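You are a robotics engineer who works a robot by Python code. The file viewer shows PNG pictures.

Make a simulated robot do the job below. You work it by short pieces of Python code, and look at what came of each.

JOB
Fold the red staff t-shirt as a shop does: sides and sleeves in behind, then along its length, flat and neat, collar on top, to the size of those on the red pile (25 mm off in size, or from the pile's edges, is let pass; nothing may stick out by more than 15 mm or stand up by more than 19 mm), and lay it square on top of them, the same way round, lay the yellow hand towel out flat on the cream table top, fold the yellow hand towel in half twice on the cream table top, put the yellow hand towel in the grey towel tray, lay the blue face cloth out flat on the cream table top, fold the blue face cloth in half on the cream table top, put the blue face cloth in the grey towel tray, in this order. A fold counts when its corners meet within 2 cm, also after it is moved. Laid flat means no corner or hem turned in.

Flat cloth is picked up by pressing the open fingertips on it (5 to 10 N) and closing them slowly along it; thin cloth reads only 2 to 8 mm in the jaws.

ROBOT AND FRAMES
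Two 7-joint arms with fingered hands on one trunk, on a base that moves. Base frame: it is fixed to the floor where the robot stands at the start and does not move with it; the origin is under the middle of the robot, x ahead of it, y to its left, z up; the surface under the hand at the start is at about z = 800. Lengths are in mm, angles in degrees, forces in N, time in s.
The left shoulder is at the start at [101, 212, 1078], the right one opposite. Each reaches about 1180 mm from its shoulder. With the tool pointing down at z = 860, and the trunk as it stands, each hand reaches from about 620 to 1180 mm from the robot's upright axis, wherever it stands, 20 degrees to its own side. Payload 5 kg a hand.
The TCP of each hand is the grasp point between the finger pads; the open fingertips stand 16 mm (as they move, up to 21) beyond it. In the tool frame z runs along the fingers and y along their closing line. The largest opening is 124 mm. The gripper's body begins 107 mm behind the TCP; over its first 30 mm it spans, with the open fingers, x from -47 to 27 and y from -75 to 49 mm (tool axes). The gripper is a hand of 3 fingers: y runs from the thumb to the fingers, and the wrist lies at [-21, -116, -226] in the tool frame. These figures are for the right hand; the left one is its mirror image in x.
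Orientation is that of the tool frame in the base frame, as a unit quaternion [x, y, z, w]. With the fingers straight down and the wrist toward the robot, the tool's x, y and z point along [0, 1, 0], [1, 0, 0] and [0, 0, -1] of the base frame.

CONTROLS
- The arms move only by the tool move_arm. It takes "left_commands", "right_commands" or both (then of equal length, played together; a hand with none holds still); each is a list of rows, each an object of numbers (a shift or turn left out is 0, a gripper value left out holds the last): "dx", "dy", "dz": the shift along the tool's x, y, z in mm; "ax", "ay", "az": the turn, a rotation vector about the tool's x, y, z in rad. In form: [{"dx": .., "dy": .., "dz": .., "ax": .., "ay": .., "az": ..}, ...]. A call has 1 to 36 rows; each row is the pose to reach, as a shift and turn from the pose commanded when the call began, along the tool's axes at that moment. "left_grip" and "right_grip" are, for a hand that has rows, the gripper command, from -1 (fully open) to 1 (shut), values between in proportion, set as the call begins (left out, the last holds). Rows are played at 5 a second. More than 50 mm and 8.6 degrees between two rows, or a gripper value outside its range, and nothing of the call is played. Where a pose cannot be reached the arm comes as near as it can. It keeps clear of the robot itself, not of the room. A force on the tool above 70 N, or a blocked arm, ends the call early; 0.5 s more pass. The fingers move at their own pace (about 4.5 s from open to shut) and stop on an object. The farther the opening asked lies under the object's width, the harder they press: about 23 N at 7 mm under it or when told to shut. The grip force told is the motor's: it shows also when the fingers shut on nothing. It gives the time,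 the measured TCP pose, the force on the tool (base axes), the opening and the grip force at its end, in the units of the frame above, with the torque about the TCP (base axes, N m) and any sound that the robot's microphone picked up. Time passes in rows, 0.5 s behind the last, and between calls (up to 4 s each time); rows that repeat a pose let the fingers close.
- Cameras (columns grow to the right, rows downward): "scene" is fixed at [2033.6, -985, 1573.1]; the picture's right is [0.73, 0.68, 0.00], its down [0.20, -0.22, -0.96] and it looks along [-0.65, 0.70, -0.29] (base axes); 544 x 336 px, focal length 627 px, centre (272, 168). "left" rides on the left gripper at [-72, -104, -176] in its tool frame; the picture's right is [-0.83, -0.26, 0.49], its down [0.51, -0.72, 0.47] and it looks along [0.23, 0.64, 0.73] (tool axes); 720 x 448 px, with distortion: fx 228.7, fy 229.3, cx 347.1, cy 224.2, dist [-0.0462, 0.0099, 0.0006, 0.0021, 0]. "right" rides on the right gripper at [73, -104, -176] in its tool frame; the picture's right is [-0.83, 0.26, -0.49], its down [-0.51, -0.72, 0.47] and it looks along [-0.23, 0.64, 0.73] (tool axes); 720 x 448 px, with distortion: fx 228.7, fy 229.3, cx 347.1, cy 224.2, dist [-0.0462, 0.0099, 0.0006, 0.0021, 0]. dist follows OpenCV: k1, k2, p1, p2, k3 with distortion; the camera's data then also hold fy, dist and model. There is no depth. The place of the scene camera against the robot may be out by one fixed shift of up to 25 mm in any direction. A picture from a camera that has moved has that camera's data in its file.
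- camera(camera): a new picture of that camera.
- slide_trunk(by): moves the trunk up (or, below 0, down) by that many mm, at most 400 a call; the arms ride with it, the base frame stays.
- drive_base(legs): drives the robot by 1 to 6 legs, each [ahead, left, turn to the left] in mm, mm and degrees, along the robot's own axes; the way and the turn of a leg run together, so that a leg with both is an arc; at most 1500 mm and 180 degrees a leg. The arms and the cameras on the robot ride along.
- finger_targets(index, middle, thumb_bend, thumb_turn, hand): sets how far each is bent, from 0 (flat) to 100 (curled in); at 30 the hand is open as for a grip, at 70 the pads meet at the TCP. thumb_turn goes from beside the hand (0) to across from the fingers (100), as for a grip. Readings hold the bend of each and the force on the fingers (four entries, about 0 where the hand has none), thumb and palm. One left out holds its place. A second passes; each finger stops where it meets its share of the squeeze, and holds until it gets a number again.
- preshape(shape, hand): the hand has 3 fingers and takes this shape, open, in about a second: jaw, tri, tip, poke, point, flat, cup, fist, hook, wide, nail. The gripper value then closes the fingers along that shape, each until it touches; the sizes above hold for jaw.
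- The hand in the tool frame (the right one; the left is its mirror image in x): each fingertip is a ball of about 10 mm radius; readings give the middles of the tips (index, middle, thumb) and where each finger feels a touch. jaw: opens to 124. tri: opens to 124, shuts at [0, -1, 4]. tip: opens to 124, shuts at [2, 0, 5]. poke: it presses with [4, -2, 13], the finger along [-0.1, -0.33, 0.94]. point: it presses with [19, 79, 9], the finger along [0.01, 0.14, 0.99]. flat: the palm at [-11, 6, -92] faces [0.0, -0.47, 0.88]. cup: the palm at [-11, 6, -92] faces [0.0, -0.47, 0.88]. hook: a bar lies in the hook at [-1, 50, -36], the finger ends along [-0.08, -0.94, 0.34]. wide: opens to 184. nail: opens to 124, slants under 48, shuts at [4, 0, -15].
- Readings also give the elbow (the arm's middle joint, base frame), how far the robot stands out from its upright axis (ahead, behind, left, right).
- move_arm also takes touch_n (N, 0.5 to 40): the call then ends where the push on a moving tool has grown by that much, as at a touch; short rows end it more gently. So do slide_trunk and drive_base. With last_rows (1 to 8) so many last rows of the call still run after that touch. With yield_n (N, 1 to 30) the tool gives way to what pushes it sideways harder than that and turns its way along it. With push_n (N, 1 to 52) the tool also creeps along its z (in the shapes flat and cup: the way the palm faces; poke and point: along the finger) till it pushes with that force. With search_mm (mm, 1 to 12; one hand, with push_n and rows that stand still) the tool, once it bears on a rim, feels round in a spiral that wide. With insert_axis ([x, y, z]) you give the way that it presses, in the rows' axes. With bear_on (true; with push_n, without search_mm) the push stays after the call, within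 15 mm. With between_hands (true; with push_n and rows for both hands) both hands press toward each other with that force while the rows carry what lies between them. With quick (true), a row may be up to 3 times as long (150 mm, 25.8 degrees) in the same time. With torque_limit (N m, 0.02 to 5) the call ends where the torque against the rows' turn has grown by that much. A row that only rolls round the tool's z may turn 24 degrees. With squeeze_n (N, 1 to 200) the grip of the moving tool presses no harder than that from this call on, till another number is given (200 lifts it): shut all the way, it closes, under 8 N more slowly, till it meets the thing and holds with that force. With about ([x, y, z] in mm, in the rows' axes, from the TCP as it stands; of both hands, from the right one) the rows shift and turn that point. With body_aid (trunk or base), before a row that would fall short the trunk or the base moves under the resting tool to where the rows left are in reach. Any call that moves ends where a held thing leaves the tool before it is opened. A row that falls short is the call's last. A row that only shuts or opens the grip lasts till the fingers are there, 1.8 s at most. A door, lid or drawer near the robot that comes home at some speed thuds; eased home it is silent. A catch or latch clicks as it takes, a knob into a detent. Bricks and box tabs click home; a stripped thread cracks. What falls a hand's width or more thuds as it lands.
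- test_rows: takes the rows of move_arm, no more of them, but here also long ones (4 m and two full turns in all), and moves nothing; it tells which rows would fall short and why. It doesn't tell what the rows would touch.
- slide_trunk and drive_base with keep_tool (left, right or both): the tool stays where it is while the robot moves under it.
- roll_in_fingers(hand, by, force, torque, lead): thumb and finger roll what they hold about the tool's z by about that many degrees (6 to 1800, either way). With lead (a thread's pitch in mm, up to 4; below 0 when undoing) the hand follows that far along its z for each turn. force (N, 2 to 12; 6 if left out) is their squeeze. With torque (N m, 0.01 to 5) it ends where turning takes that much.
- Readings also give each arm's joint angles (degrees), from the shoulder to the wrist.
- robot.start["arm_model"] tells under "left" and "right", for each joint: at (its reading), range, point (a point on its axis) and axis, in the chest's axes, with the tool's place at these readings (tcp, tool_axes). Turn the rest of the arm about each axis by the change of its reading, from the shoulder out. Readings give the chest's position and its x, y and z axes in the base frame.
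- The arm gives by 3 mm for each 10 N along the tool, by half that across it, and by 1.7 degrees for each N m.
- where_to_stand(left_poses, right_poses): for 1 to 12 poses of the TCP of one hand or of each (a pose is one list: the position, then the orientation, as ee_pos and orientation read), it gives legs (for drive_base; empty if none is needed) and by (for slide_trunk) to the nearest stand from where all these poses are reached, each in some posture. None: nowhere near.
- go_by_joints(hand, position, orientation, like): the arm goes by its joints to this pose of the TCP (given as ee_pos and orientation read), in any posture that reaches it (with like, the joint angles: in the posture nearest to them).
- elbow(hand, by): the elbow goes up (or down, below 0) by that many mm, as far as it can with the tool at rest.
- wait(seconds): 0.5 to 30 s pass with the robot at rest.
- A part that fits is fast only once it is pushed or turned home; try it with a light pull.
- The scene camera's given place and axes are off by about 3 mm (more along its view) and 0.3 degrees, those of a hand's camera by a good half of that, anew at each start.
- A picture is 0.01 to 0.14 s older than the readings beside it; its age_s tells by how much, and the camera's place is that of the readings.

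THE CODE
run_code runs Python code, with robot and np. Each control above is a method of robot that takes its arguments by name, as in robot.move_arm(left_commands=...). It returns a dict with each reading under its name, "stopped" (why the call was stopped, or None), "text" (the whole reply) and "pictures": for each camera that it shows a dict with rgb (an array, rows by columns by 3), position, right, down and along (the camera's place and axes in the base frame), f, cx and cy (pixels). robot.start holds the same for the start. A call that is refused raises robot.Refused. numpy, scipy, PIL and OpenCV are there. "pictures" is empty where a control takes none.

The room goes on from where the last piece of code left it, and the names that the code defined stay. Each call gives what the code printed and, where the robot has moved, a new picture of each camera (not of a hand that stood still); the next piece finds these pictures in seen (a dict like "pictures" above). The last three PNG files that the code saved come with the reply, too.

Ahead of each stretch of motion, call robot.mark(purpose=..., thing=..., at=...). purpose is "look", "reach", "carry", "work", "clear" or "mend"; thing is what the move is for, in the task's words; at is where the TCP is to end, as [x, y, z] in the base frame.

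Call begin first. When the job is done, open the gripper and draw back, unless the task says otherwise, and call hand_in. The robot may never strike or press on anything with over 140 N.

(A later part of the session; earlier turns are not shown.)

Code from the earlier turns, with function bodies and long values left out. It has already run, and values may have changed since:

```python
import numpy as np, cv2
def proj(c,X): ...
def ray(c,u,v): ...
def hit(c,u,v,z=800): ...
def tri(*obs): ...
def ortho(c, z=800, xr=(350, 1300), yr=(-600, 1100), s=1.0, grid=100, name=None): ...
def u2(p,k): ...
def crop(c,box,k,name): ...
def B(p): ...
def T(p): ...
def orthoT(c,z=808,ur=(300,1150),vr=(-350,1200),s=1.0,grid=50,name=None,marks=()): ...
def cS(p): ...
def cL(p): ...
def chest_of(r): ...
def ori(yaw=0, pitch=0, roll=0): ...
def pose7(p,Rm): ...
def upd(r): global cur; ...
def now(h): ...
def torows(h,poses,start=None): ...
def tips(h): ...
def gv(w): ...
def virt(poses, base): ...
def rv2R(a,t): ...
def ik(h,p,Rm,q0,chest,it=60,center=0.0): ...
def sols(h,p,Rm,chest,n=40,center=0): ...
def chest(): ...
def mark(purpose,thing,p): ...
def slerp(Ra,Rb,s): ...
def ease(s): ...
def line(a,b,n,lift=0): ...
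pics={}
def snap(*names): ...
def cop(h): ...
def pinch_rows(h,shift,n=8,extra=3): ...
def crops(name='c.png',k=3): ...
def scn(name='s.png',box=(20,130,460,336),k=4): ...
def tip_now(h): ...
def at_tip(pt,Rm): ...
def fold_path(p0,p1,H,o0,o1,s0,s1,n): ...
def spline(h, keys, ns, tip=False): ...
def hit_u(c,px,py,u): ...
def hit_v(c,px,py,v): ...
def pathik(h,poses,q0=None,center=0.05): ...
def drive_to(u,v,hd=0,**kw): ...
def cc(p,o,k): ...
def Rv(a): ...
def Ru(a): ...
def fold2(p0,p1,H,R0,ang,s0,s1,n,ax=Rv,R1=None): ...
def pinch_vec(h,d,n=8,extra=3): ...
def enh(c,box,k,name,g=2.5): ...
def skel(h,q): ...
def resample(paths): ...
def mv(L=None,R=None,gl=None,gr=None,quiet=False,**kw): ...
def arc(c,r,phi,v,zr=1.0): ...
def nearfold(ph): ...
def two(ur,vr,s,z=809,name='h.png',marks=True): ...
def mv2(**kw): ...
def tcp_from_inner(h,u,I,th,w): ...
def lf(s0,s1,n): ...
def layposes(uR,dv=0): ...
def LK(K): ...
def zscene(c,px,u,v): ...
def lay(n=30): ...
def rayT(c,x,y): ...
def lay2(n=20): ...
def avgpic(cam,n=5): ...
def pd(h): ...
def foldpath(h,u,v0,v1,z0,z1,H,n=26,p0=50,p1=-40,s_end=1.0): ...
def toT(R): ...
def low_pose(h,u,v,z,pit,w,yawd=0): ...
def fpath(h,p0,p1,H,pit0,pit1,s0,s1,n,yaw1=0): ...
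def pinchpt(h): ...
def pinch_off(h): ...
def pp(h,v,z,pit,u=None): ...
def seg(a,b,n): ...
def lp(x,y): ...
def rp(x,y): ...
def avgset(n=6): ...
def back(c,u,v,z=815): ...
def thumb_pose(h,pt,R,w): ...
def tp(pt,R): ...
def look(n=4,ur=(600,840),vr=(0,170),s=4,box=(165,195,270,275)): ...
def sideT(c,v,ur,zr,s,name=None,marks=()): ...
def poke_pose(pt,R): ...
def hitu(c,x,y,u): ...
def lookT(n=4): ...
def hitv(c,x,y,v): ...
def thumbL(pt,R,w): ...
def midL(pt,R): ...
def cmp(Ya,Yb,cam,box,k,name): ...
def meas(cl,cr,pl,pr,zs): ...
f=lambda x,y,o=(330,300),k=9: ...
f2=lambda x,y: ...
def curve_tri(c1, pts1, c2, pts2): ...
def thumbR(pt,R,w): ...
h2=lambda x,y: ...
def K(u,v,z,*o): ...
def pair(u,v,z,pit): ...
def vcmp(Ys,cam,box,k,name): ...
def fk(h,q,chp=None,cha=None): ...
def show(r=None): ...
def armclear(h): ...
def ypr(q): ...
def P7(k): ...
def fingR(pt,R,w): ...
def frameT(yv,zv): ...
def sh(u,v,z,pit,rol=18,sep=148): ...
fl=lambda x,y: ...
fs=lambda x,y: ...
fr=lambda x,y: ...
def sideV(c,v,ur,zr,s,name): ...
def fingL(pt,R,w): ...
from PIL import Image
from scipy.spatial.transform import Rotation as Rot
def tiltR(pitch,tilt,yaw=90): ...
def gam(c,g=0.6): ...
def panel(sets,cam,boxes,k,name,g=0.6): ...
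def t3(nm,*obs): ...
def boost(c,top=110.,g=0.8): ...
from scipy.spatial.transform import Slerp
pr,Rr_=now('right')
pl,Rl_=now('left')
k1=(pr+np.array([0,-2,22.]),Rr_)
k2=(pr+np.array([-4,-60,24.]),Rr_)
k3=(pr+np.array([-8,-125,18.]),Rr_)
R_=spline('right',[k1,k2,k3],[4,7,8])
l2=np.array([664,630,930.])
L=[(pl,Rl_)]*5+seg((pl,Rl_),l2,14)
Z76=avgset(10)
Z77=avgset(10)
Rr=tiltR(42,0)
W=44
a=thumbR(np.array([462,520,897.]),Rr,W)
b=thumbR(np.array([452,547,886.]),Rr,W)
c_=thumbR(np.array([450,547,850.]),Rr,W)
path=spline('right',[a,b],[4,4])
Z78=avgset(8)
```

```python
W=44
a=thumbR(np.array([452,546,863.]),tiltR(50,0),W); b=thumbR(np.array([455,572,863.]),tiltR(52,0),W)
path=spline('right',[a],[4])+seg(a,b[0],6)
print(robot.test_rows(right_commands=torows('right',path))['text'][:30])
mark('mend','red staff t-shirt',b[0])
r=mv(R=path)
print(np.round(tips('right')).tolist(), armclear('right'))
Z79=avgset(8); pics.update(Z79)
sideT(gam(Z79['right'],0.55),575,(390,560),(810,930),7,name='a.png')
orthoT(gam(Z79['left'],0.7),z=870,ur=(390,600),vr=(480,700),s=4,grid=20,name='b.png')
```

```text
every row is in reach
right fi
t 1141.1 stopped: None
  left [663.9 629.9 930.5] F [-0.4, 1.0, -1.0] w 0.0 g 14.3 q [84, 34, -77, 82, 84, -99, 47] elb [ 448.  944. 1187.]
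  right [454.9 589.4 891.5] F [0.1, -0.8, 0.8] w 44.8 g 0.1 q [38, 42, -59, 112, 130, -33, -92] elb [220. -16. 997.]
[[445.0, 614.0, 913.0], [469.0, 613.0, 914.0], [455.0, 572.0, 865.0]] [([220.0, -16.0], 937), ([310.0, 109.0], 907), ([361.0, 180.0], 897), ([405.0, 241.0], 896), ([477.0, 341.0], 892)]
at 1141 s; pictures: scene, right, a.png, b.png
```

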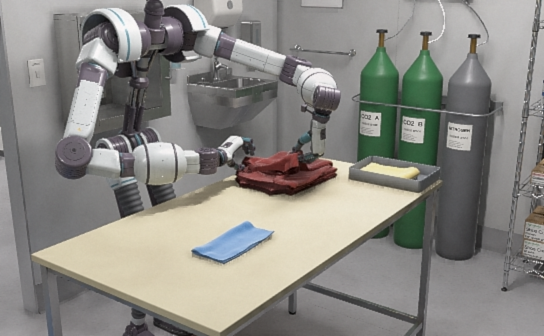

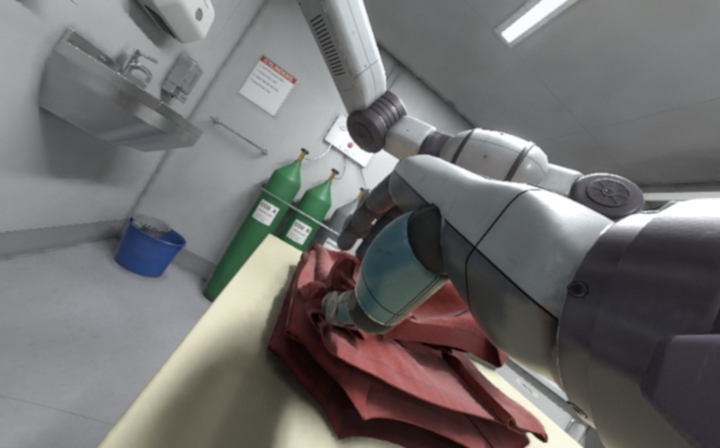

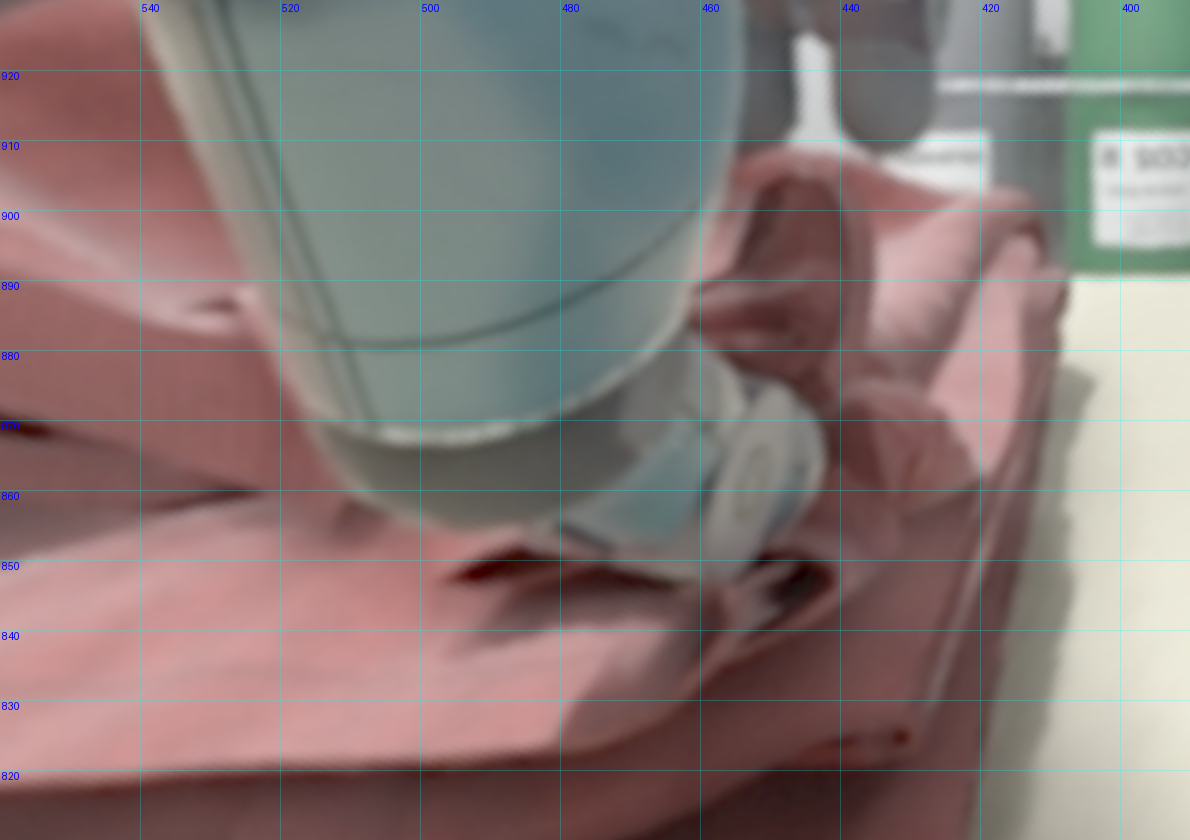

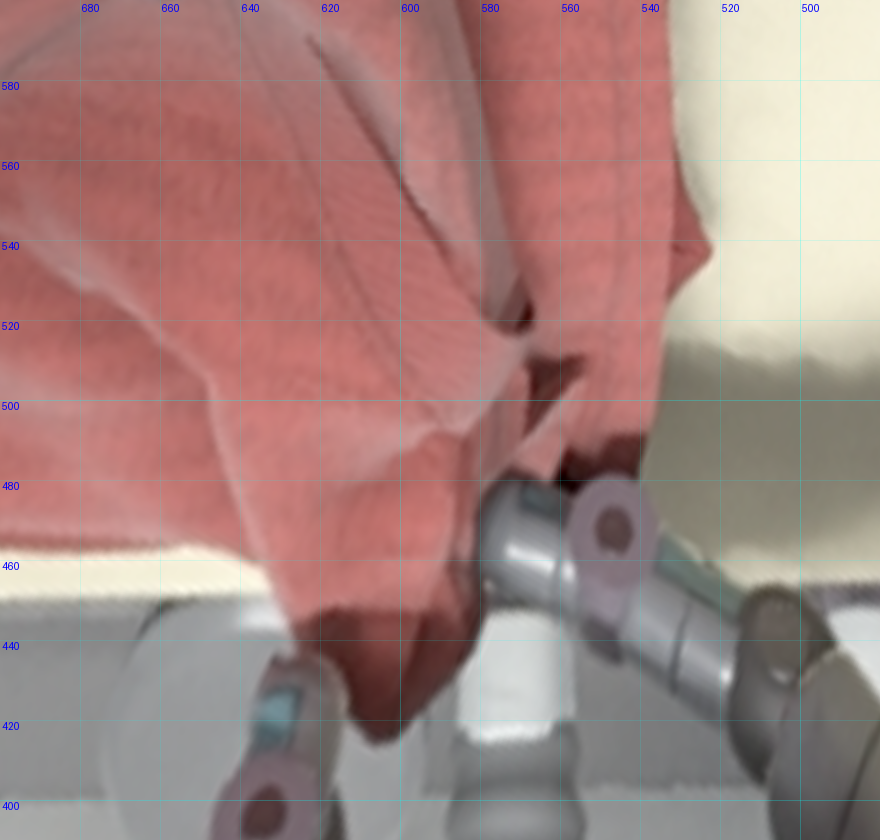

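```python
W=44
a=thumbR(np.array([454,566,862.]),tiltR(50,0),W); b=thumbR(np.array([454,542,861.]),tiltR(46,0),W); c_=thumbR(np.array([458,538,890.]),tiltR(44,0),W)
path=spline('right',[a],[2])+[ (a[0]+(b[0]-a[0])*t, Slerp([0,1],Rot.from_matrix([a[1],b[1]]))(t).as_matrix()) for t in np.linspace(0,1,8)[1:]]
mark('mend','red staff t-shirt',c_[0])
r=mv(R=path,touch_n=5)
d=thumbR(np.array([485,520,905.]),tiltR(40,0),W)
mv2(R=spline('right',[c_,d],[4,4]))
print(np.round(tips('right')).tolist(), armclear('right'))
Z80=avgset(8); pics.update(Z80)
sideT(gam(Z80['right'],0.55),560,(390,560),(810,930),7,name='a.png')
orthoT(gam(Z80['left'],0.7),z=865,ur=(390,600),vr=(480,700),s=4,grid=20,name='b.png')
```

```text
t 1143.5 stopped: None
  left [663.9 629.9 930.3] F [-0.1, 1.0, -0.8] w 0.0 g 14.0 q [84, 34, -77, 82, 84, -99, 47] elb [ 448.  944. 1187.]
  right [453.5 562.1 887.1] F [0.2, -0.2, 0.7] w 44.8 g 0.1 q [40, 46, -60, 114, 127, -32, -87] elb [ 222.  -39. 1020.]
t 1145.3 stopped: None
  left [664.  629.8 930.3] F [-0.3, 1.0, -0.8] w 0.0 g 14.0 q [84, 34, -77, 82, 84, -99, 47] elb [ 448.  944. 1187.]
  right [485.4 542.7 930.1] F [0.5, -0.4, 0.8] w 45.0 g 0.1 q [52, 50, -66, 117, 121, -31, -73] elb [ 268.  -60. 1073.]
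[[476.0, 571.0, 946.0], [500.0, 570.0, 948.0], [486.0, 519.0, 907.0]] [([268.0, -61.0], 1013), ([352.0, 69.0], 986), ([400.0, 143.0], 977), ([441.0, 205.0], 976), ([508.0, 309.0], 974)]
at 1145 s; pictures: scene, right, a.png, b.png
```

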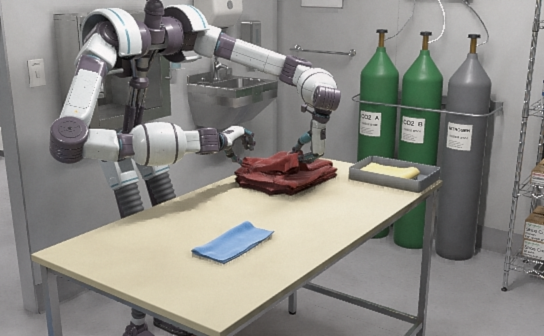

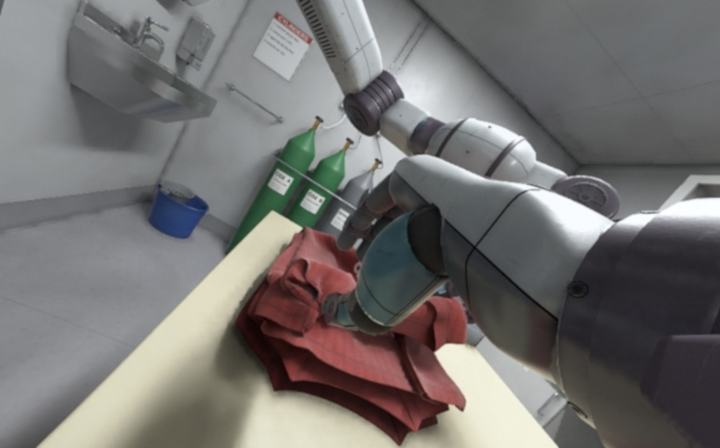

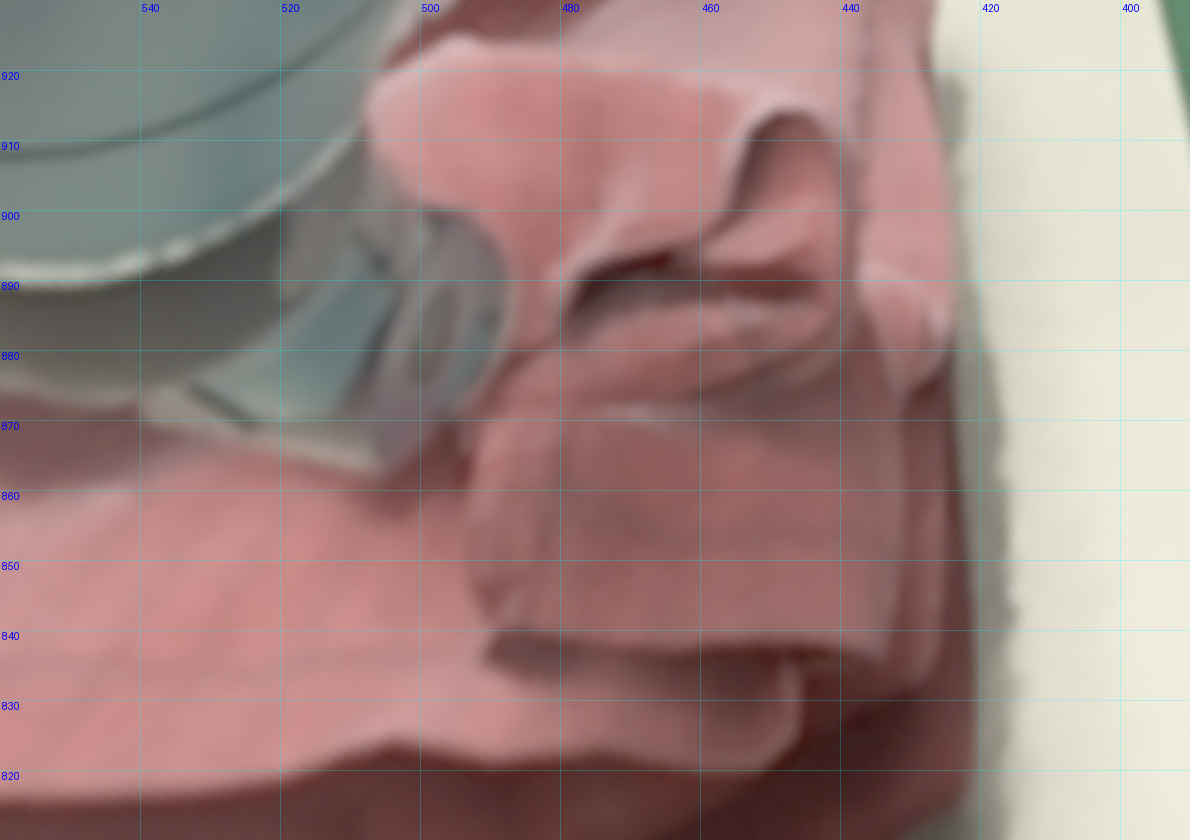

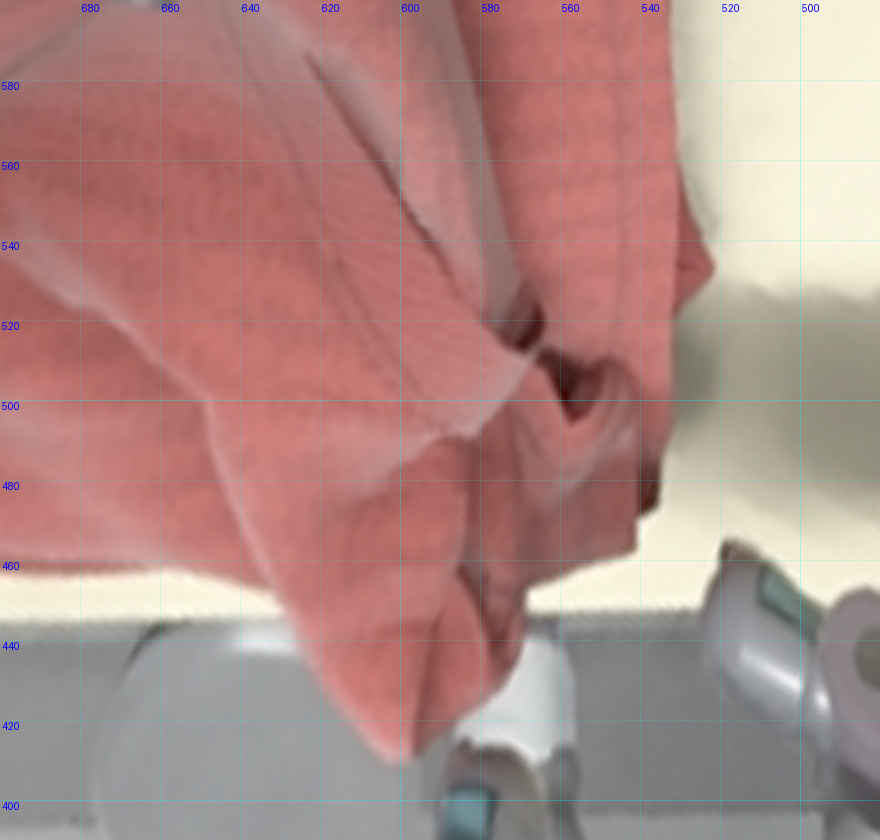

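```python
a=K(488,580,935,80,22); b=K(490,603,905,75,10); c_=K(490,603,862,75,10)
path=spline('right',[a,b],[6,5])
print(robot.test_rows(right_commands=torows('right',path+seg(b,c_[0],4)))['text'][:330])
```

```text
every row is in reach
right fingertips at the last pose, as now bent (base frame): [[406.0, 693.0, 862.0], [430.0, 690.0, 862.0], [406.0, 628.0, 853.0]]
at 1145 s; pictures: scene
```

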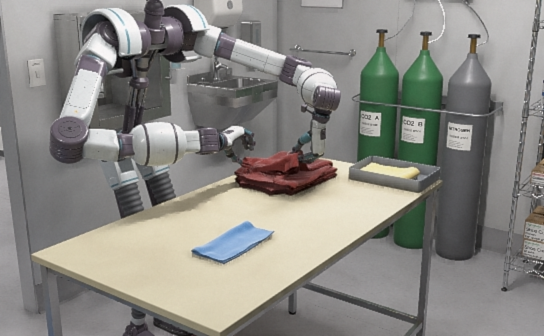

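```python
mark('mend','red staff t-shirt',c_[0])
mv2(R=path+[b],gr=gv(6))
r=mv(R=seg(b,c_[0],16),touch_n=0.9)
print(np.round(tips('right')).tolist(), armclear('right'))
Z81=avgset(6); pics.update(Z81)
Image.fromarray(gam(Z81['right'],0.7)['rgb']).crop((100,150,520,448)).resize((1260,894),Image.BICUBIC).save('a.png')
orthoT(gam(Z81['left'],0.7),z=865,ur=(390,700),vr=(480,800),s=3.4,grid=20,name='b.png')
```

```text
t 1148.0 stopped: None
  left [664.  629.8 930.3] F [-0.5, 0.9, -0.8] w 0.0 g 14.1 q [84, 34, -77, 82, 84, -99, 47] elb [ 448.  944. 1187.]
  right [490.1 603.4 904.4] F [0.4, -0.9, 0.7] w 5.3 g 0.1 q [70, 38, -82, 124, 50, -46, 11] elb [ 384.   15. 1105.]
t 1151.0 stopped: stopped in row 13 (right hand): the force on the tool changed by as much as was asked; the commanded pose now lies on the row's line, as far along as the tool got
  left [663.9 630.  930.3] F [-0.3, 0.9, -1.0] w 0.0 g 13.6 q [84, 34, -77, 82, 84, -99, 47] elb [ 448.  944. 1187.]
  right [489.8 602.  874.4] F [0.4, -0.8, 1.1] w 5.3 g 0.1 q [68, 38, -83, 121, 49, -44, 9] elb [ 376.   16. 1092.]
!! stopped in row 13 (right hand): the force on the tool changed by as much as was asked; the commanded pose now lies on the row's line, as far along as the tool got []
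[[485.0, 617.0, 872.0], [507.0, 611.0, 872.0], [487.0, 589.0, 868.0]] [([376.0, 16.0], 1033), ([409.0, 167.0], 1015), ([429.0, 254.0], 1012), ([445.0, 327.0], 1016), ([472.0, 448.0], 1022)]
at 1151 s; pictures: scene, right, a.png, b.png
```

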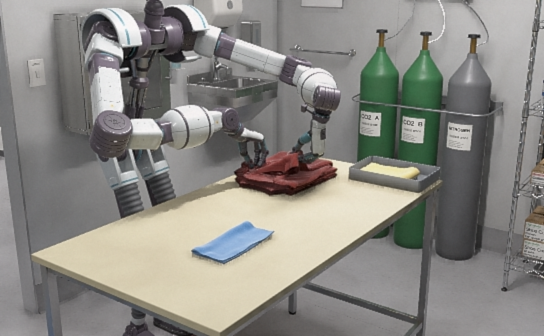

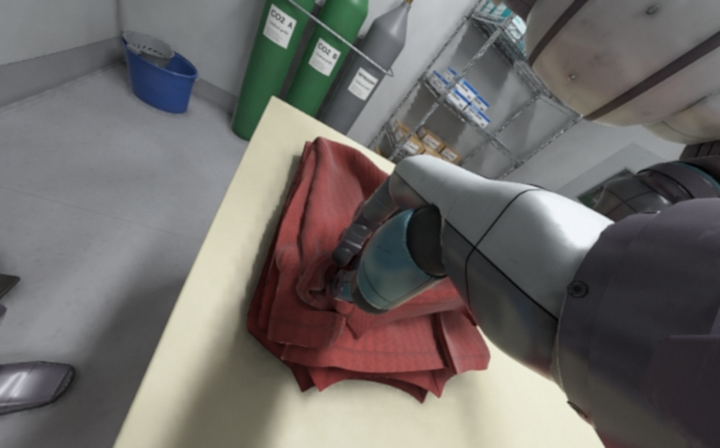

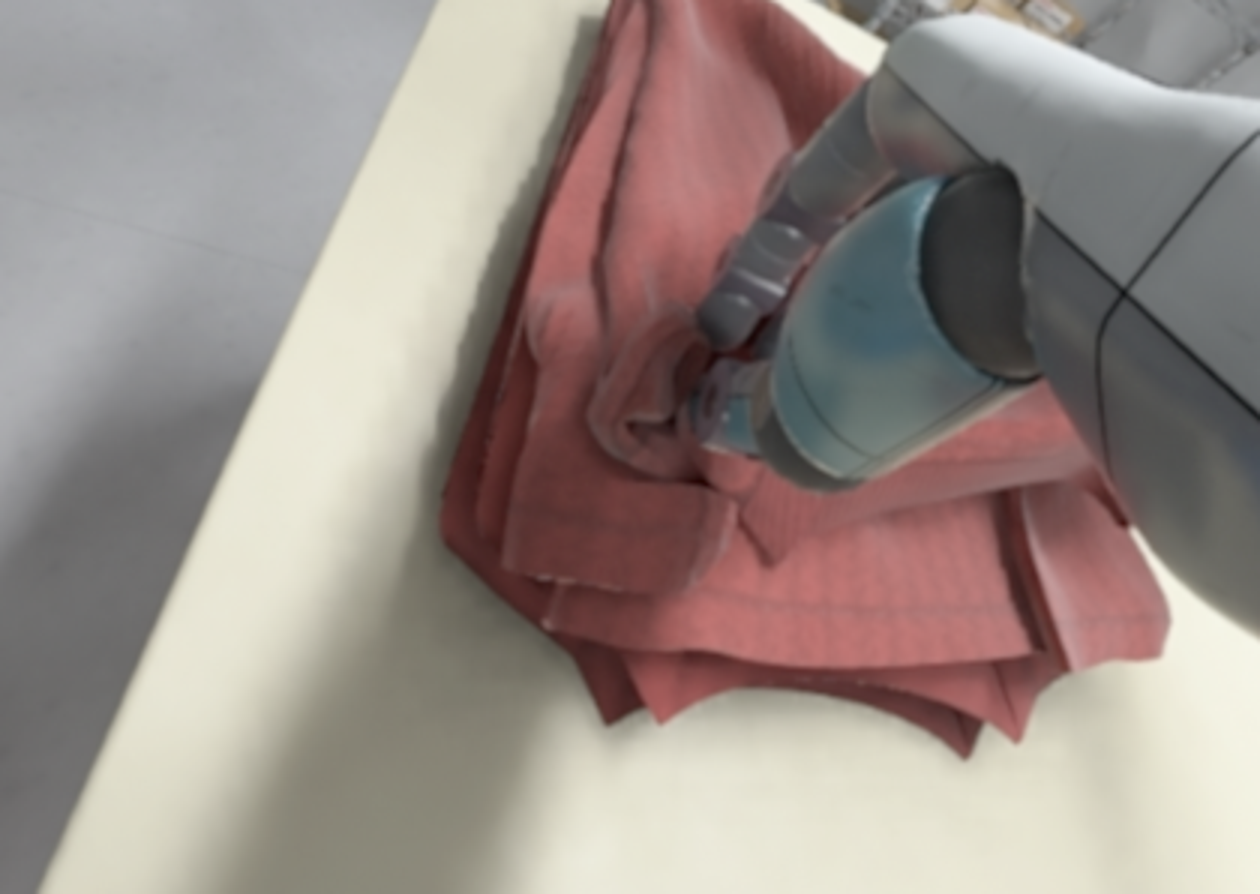

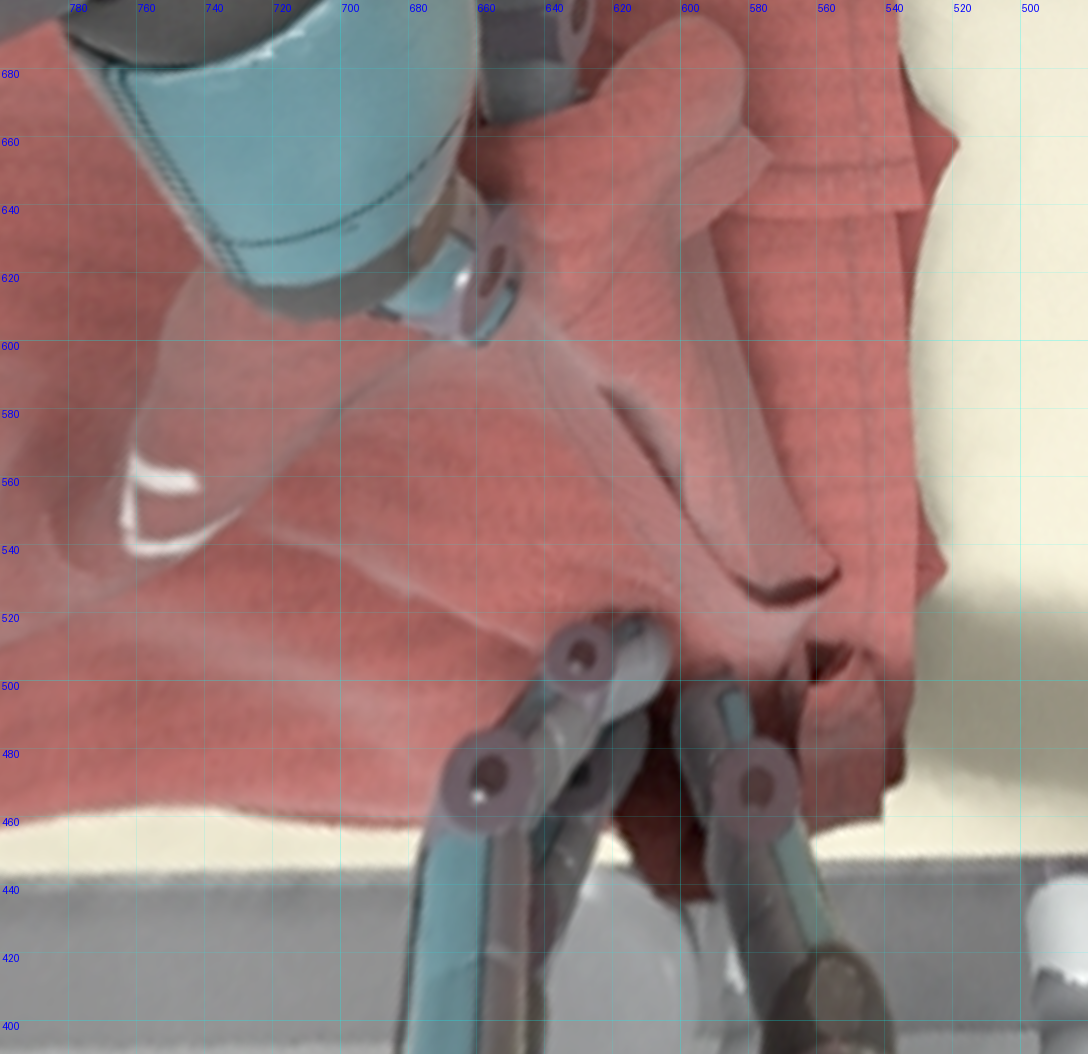

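```python
pr,Rr_=now('right'); pl,Rl_=now('left')
r1=pr+np.array([0,-1,-2.5]); r2=pr+np.array([-14,-44,-4.])
l2=np.array([668,608,918.])
R_=seg((pr,Rr_),r1,2)+seg((r1,Rr_),r2,12); L=seg((pl,Rl_),l2,14)
print(robot.test_rows(left_commands=torows('left',L),right_commands=torows('right',R_))['text'][:30])
mark('mend','red staff t-shirt',r2)
r=mv(L=L,R=R_,touch_n=3.5)
print(np.round(tips('right')).tolist())
Z82=avgset(6); pics.update(Z82)
Image.fromarray(gam(Z82['right'],0.7)['rgb']).crop((150,110,570,408)).resize((1260,894),Image.BICUBIC).save('a.png')
orthoT(gam(Z82['left'],0.7),z=865,ur=(390,760),vr=(480,900),s=3,grid=20,name='b.png')
crop(gam(Z82['scene']),(225,135,345,200),11,'c.png')
```

```text
every row is in reach
left fin
t 1154.3 stopped: None
  left [668.  608.3 918.4] F [-0.7, 1.2, -1.2] w 0.0 g 14.0 q [83, 31, -77, 80, 84, -99, 47] elb [ 456.  926. 1179.]
  right [475.9 558.6 871.1] F [0.8, -0.3, 1.4] w 5.9 g 0.0 q [67, 44, -83, 125, 50, -42, 7] elb [ 349.  -23. 1105.]
[[470.0, 573.0, 867.0], [493.0, 567.0, 869.0], [472.0, 545.0, 865.0]]
at 1155 s; pictures: scene, right, left, a.png, b.png, c.png
```

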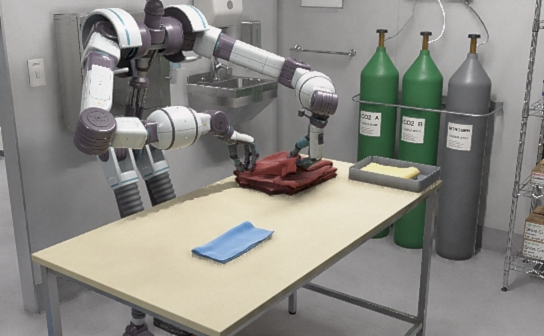

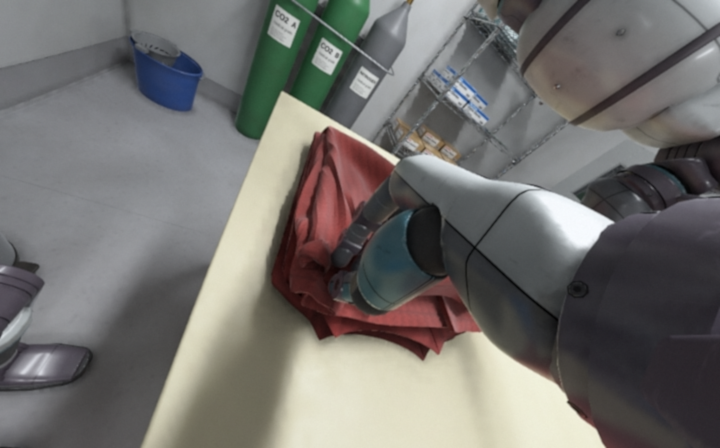

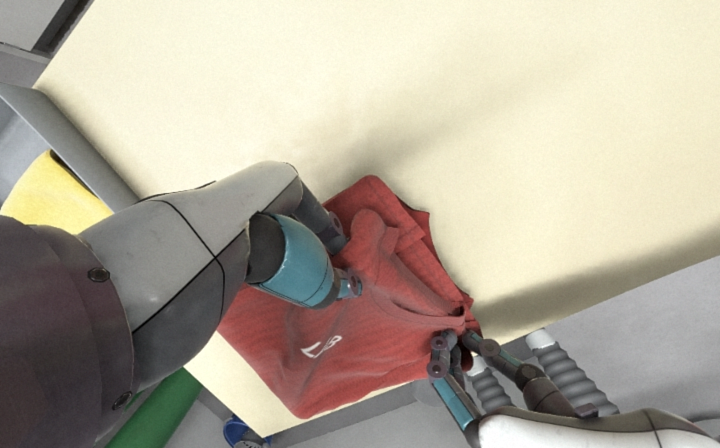

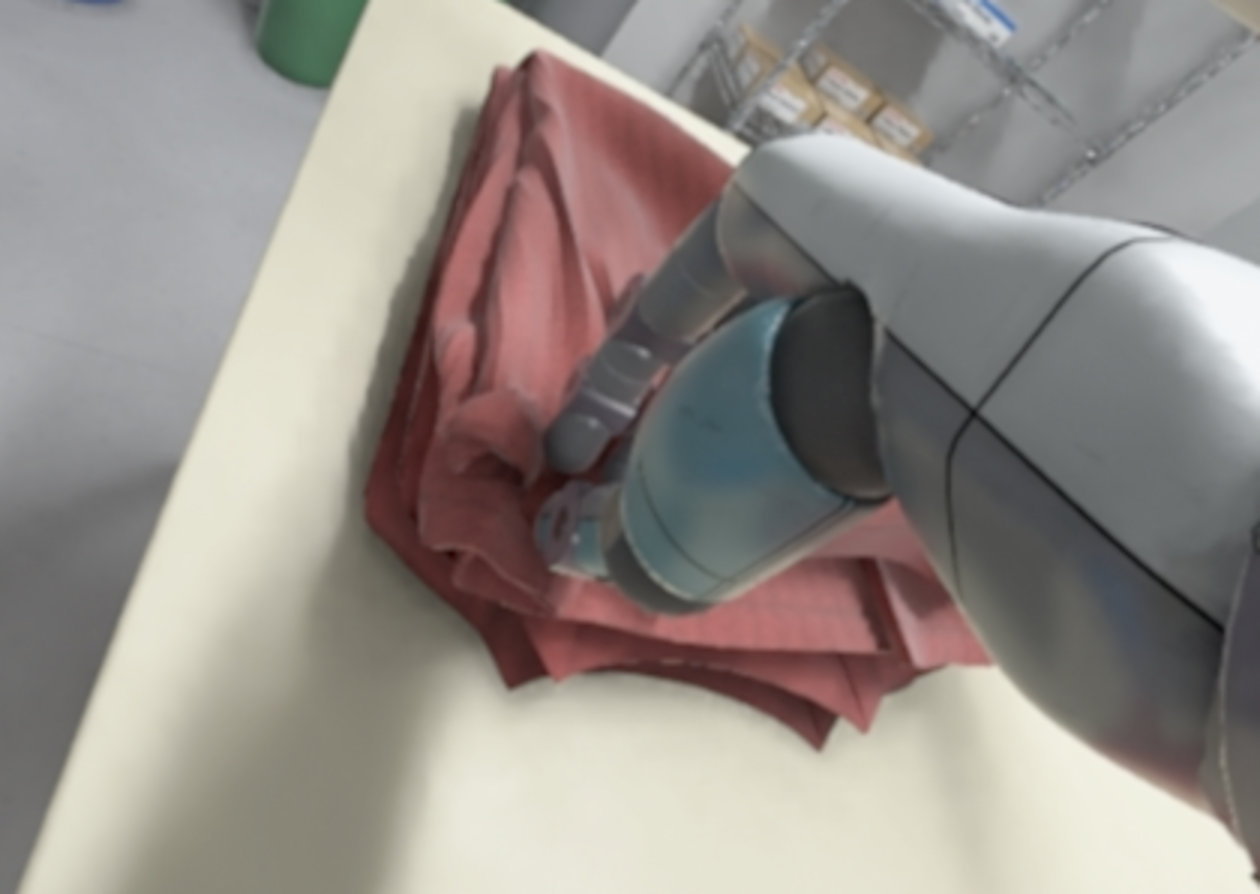

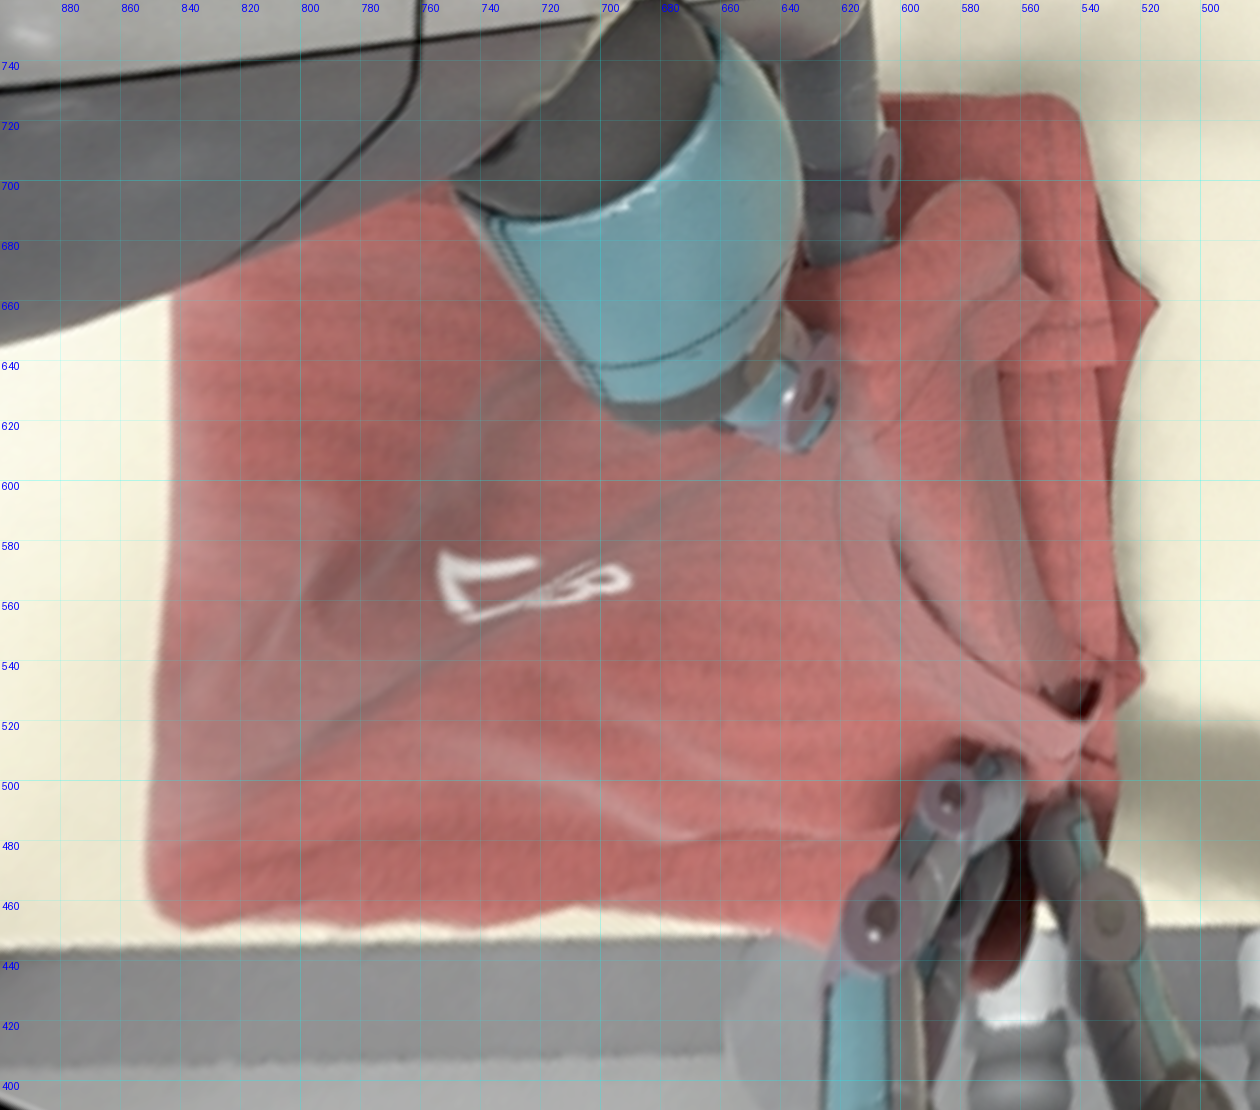

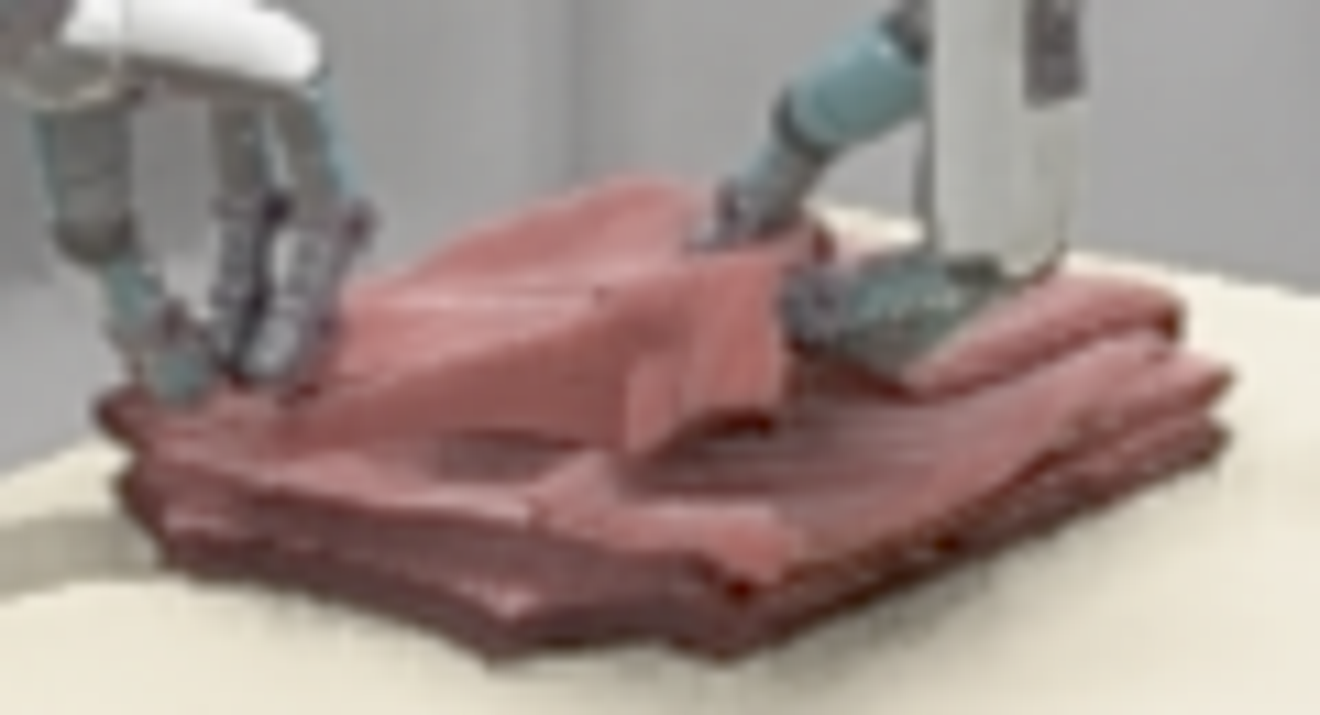

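```python
pl,Rl_=now('left')
k=K(682,598,880,0,-52)
path=spline('left',[k],[10])
mark('mend','red staff t-shirt',k[0])
r=mv(L=path,touch_n=3.5)
print(np.round(tips('left')).tolist(),pd('left'))
Z83=avgset(6); pics.update(Z83)
orthoT(gam(Z83['left'],0.7),z=865,ur=(390,760),vr=(480,900),s=3,grid=20,name='b.png')
crop(gam(Z83['scene']),(225,135,345,200),11,'c.png')
```

```text
t 1157.1 stopped: None
  left [682.7 597.8 879.7] F [-0.7, 1.0, -1.0] w 0.0 g 13.9 q [82, 29, -78, 76, 80, -95, 46] elb [ 458.  909. 1164.]
  right [475.9 558.6 871.2] F [0.9, -0.4, 1.3] w 5.9 g 0.0 q [67, 44, -83, 125, 50, -42, 7] elb [ 349.  -23. 1105.]
[[683.0, 588.0, 869.0], [683.0, 613.0, 871.0], [673.0, 597.0, 884.0]] [20.8 23.1]
at 1158 s; pictures: scene, left, b.png, c.png
```

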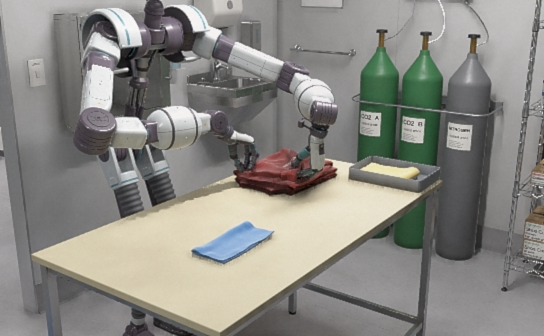

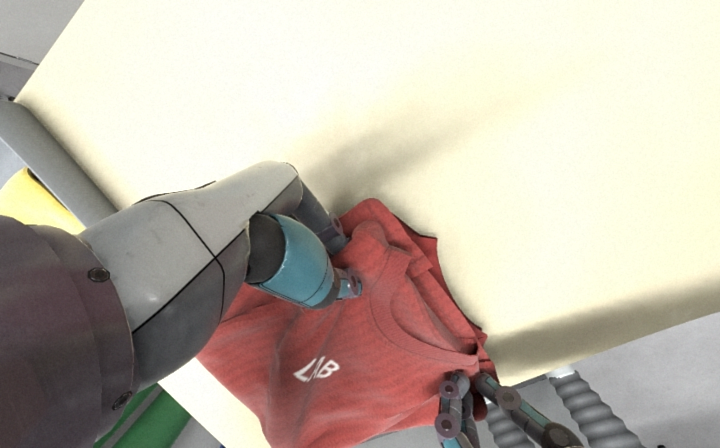

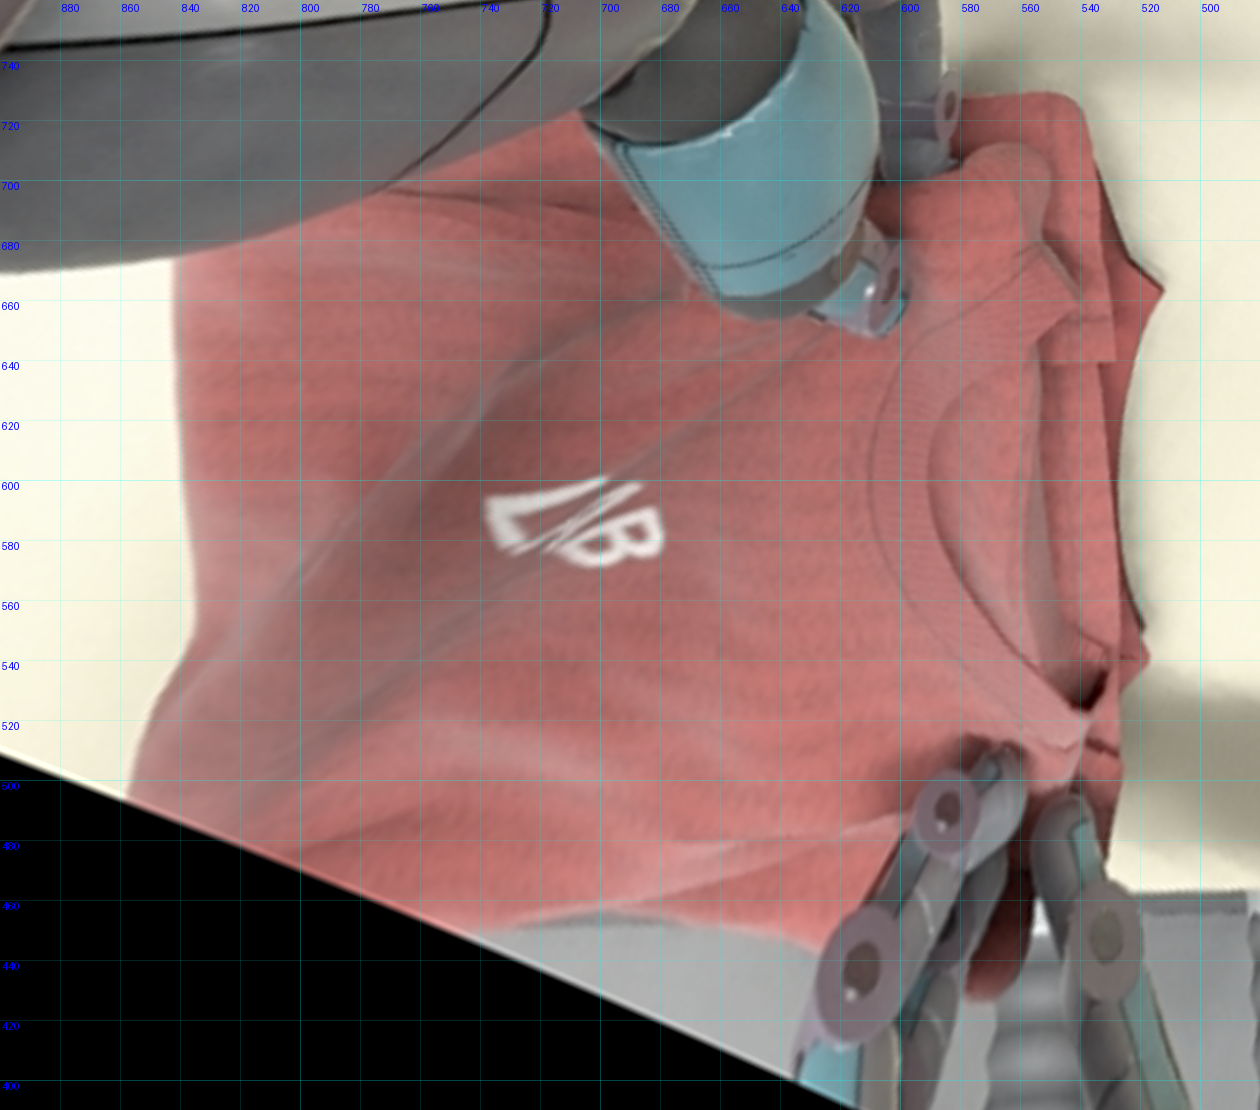

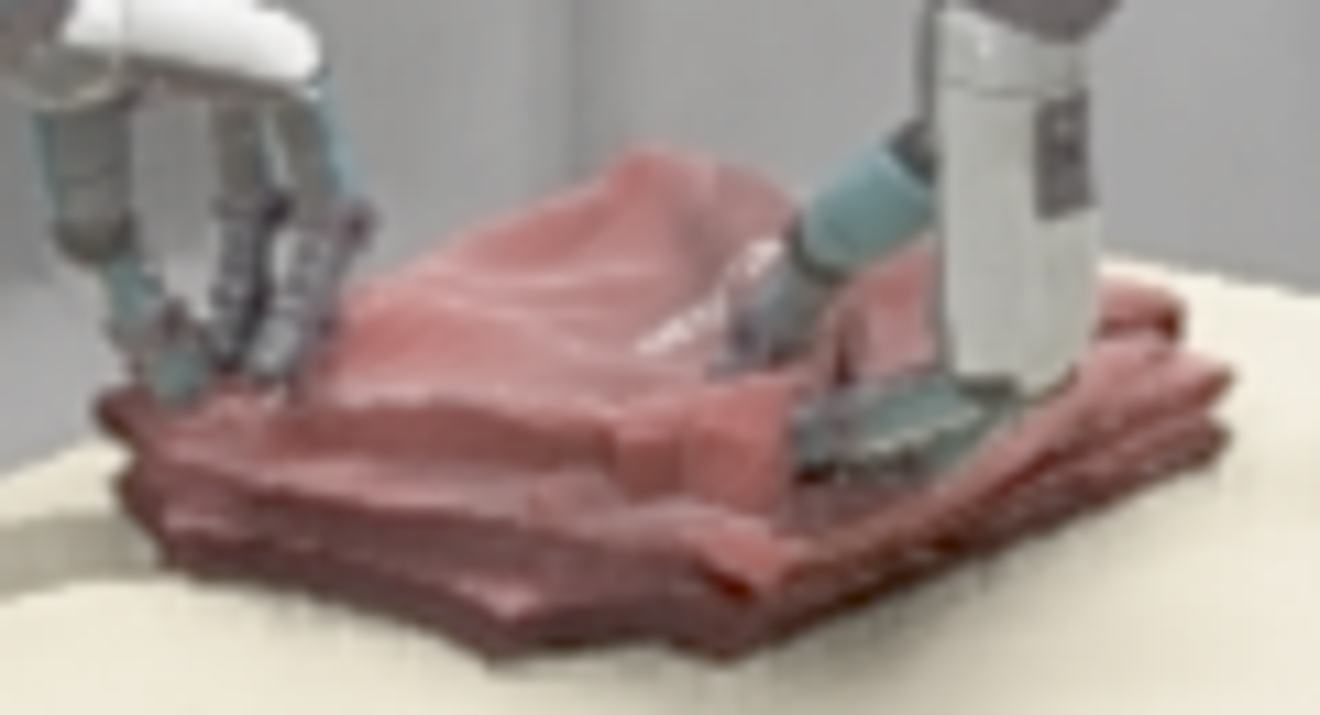

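```python
pl,Rl_=now('left'); yv=toT(Rl_)[:,1]
p1=pl-yv*11+np.array([2,0,-2.]); p2=p1+np.array([46,0,2.])
mark('clear','red staff t-shirt',p2)
mv2(L=seg((pl,Rl_),p1,5)+seg((p1,Rl_),p2,6),gl=gv(24))
k1=K(742,630,935,0,-40); k2=K(690,740,985,-10,-8)
path=spline('left',[k1,k2],[5,9])
print(robot.test_rows(left_commands=torows('left',path))['text'][:30])
mark('mend','red staff t-shirt',k2[0])
mv2(L=path,gl=gv(24))
print(armclear('left'))
Z84=avgset(6); pics.update(Z84)
print(np.round(T(Z84['left']['position'])))
orthoT(gam(Z84['left'],0.7),z=865,ur=(390,760),vr=(480,900),s=3,grid=20,name='b.png')
crop(gam(Z84['scene']),(225,135,345,200),11,'c.png')
```

```text
t 1160.8 stopped: None
  left [723.4 597.4 888.5] F [0.1, 0.7, -1.1] w 25.1 g 0.0 q [84, 26, -78, 68, 81, -96, 41] elb [ 476.  880. 1175.]
  right [475.8 558.7 871.2] F [0.4, -0.6, 1.4] w 5.9 g 0.1 q [67, 44, -83, 125, 50, -42, 7] elb [ 349.  -23. 1105.]
every row is in reach
left fin
t 1164.1 stopped: None
  left [690.3 740.5 985.2] F [0.0, 0.2, -0.6] w 25.1 g 0.1 q [82, 60, -74, 113, 57, -69, 45] elb [ 310. 1101. 1233.]
  right [476.2 558.5 870.6] F [0.6, -0.4, 1.4] w 5.5 g 0.1 q [67, 44, -83, 124, 50, -42, 7] elb [ 349.  -23. 1105.]
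[([310.0, 1101.0], 1172), ([416.0, 988.0], 1157), ([476.0, 923.0], 1156), ([528.0, 868.0], 1161), ([612.0, 777.0], 1169)]
[ 600.  684. 1175.]
at 1164 s; pictures: scene, left, b.png, c.png
```

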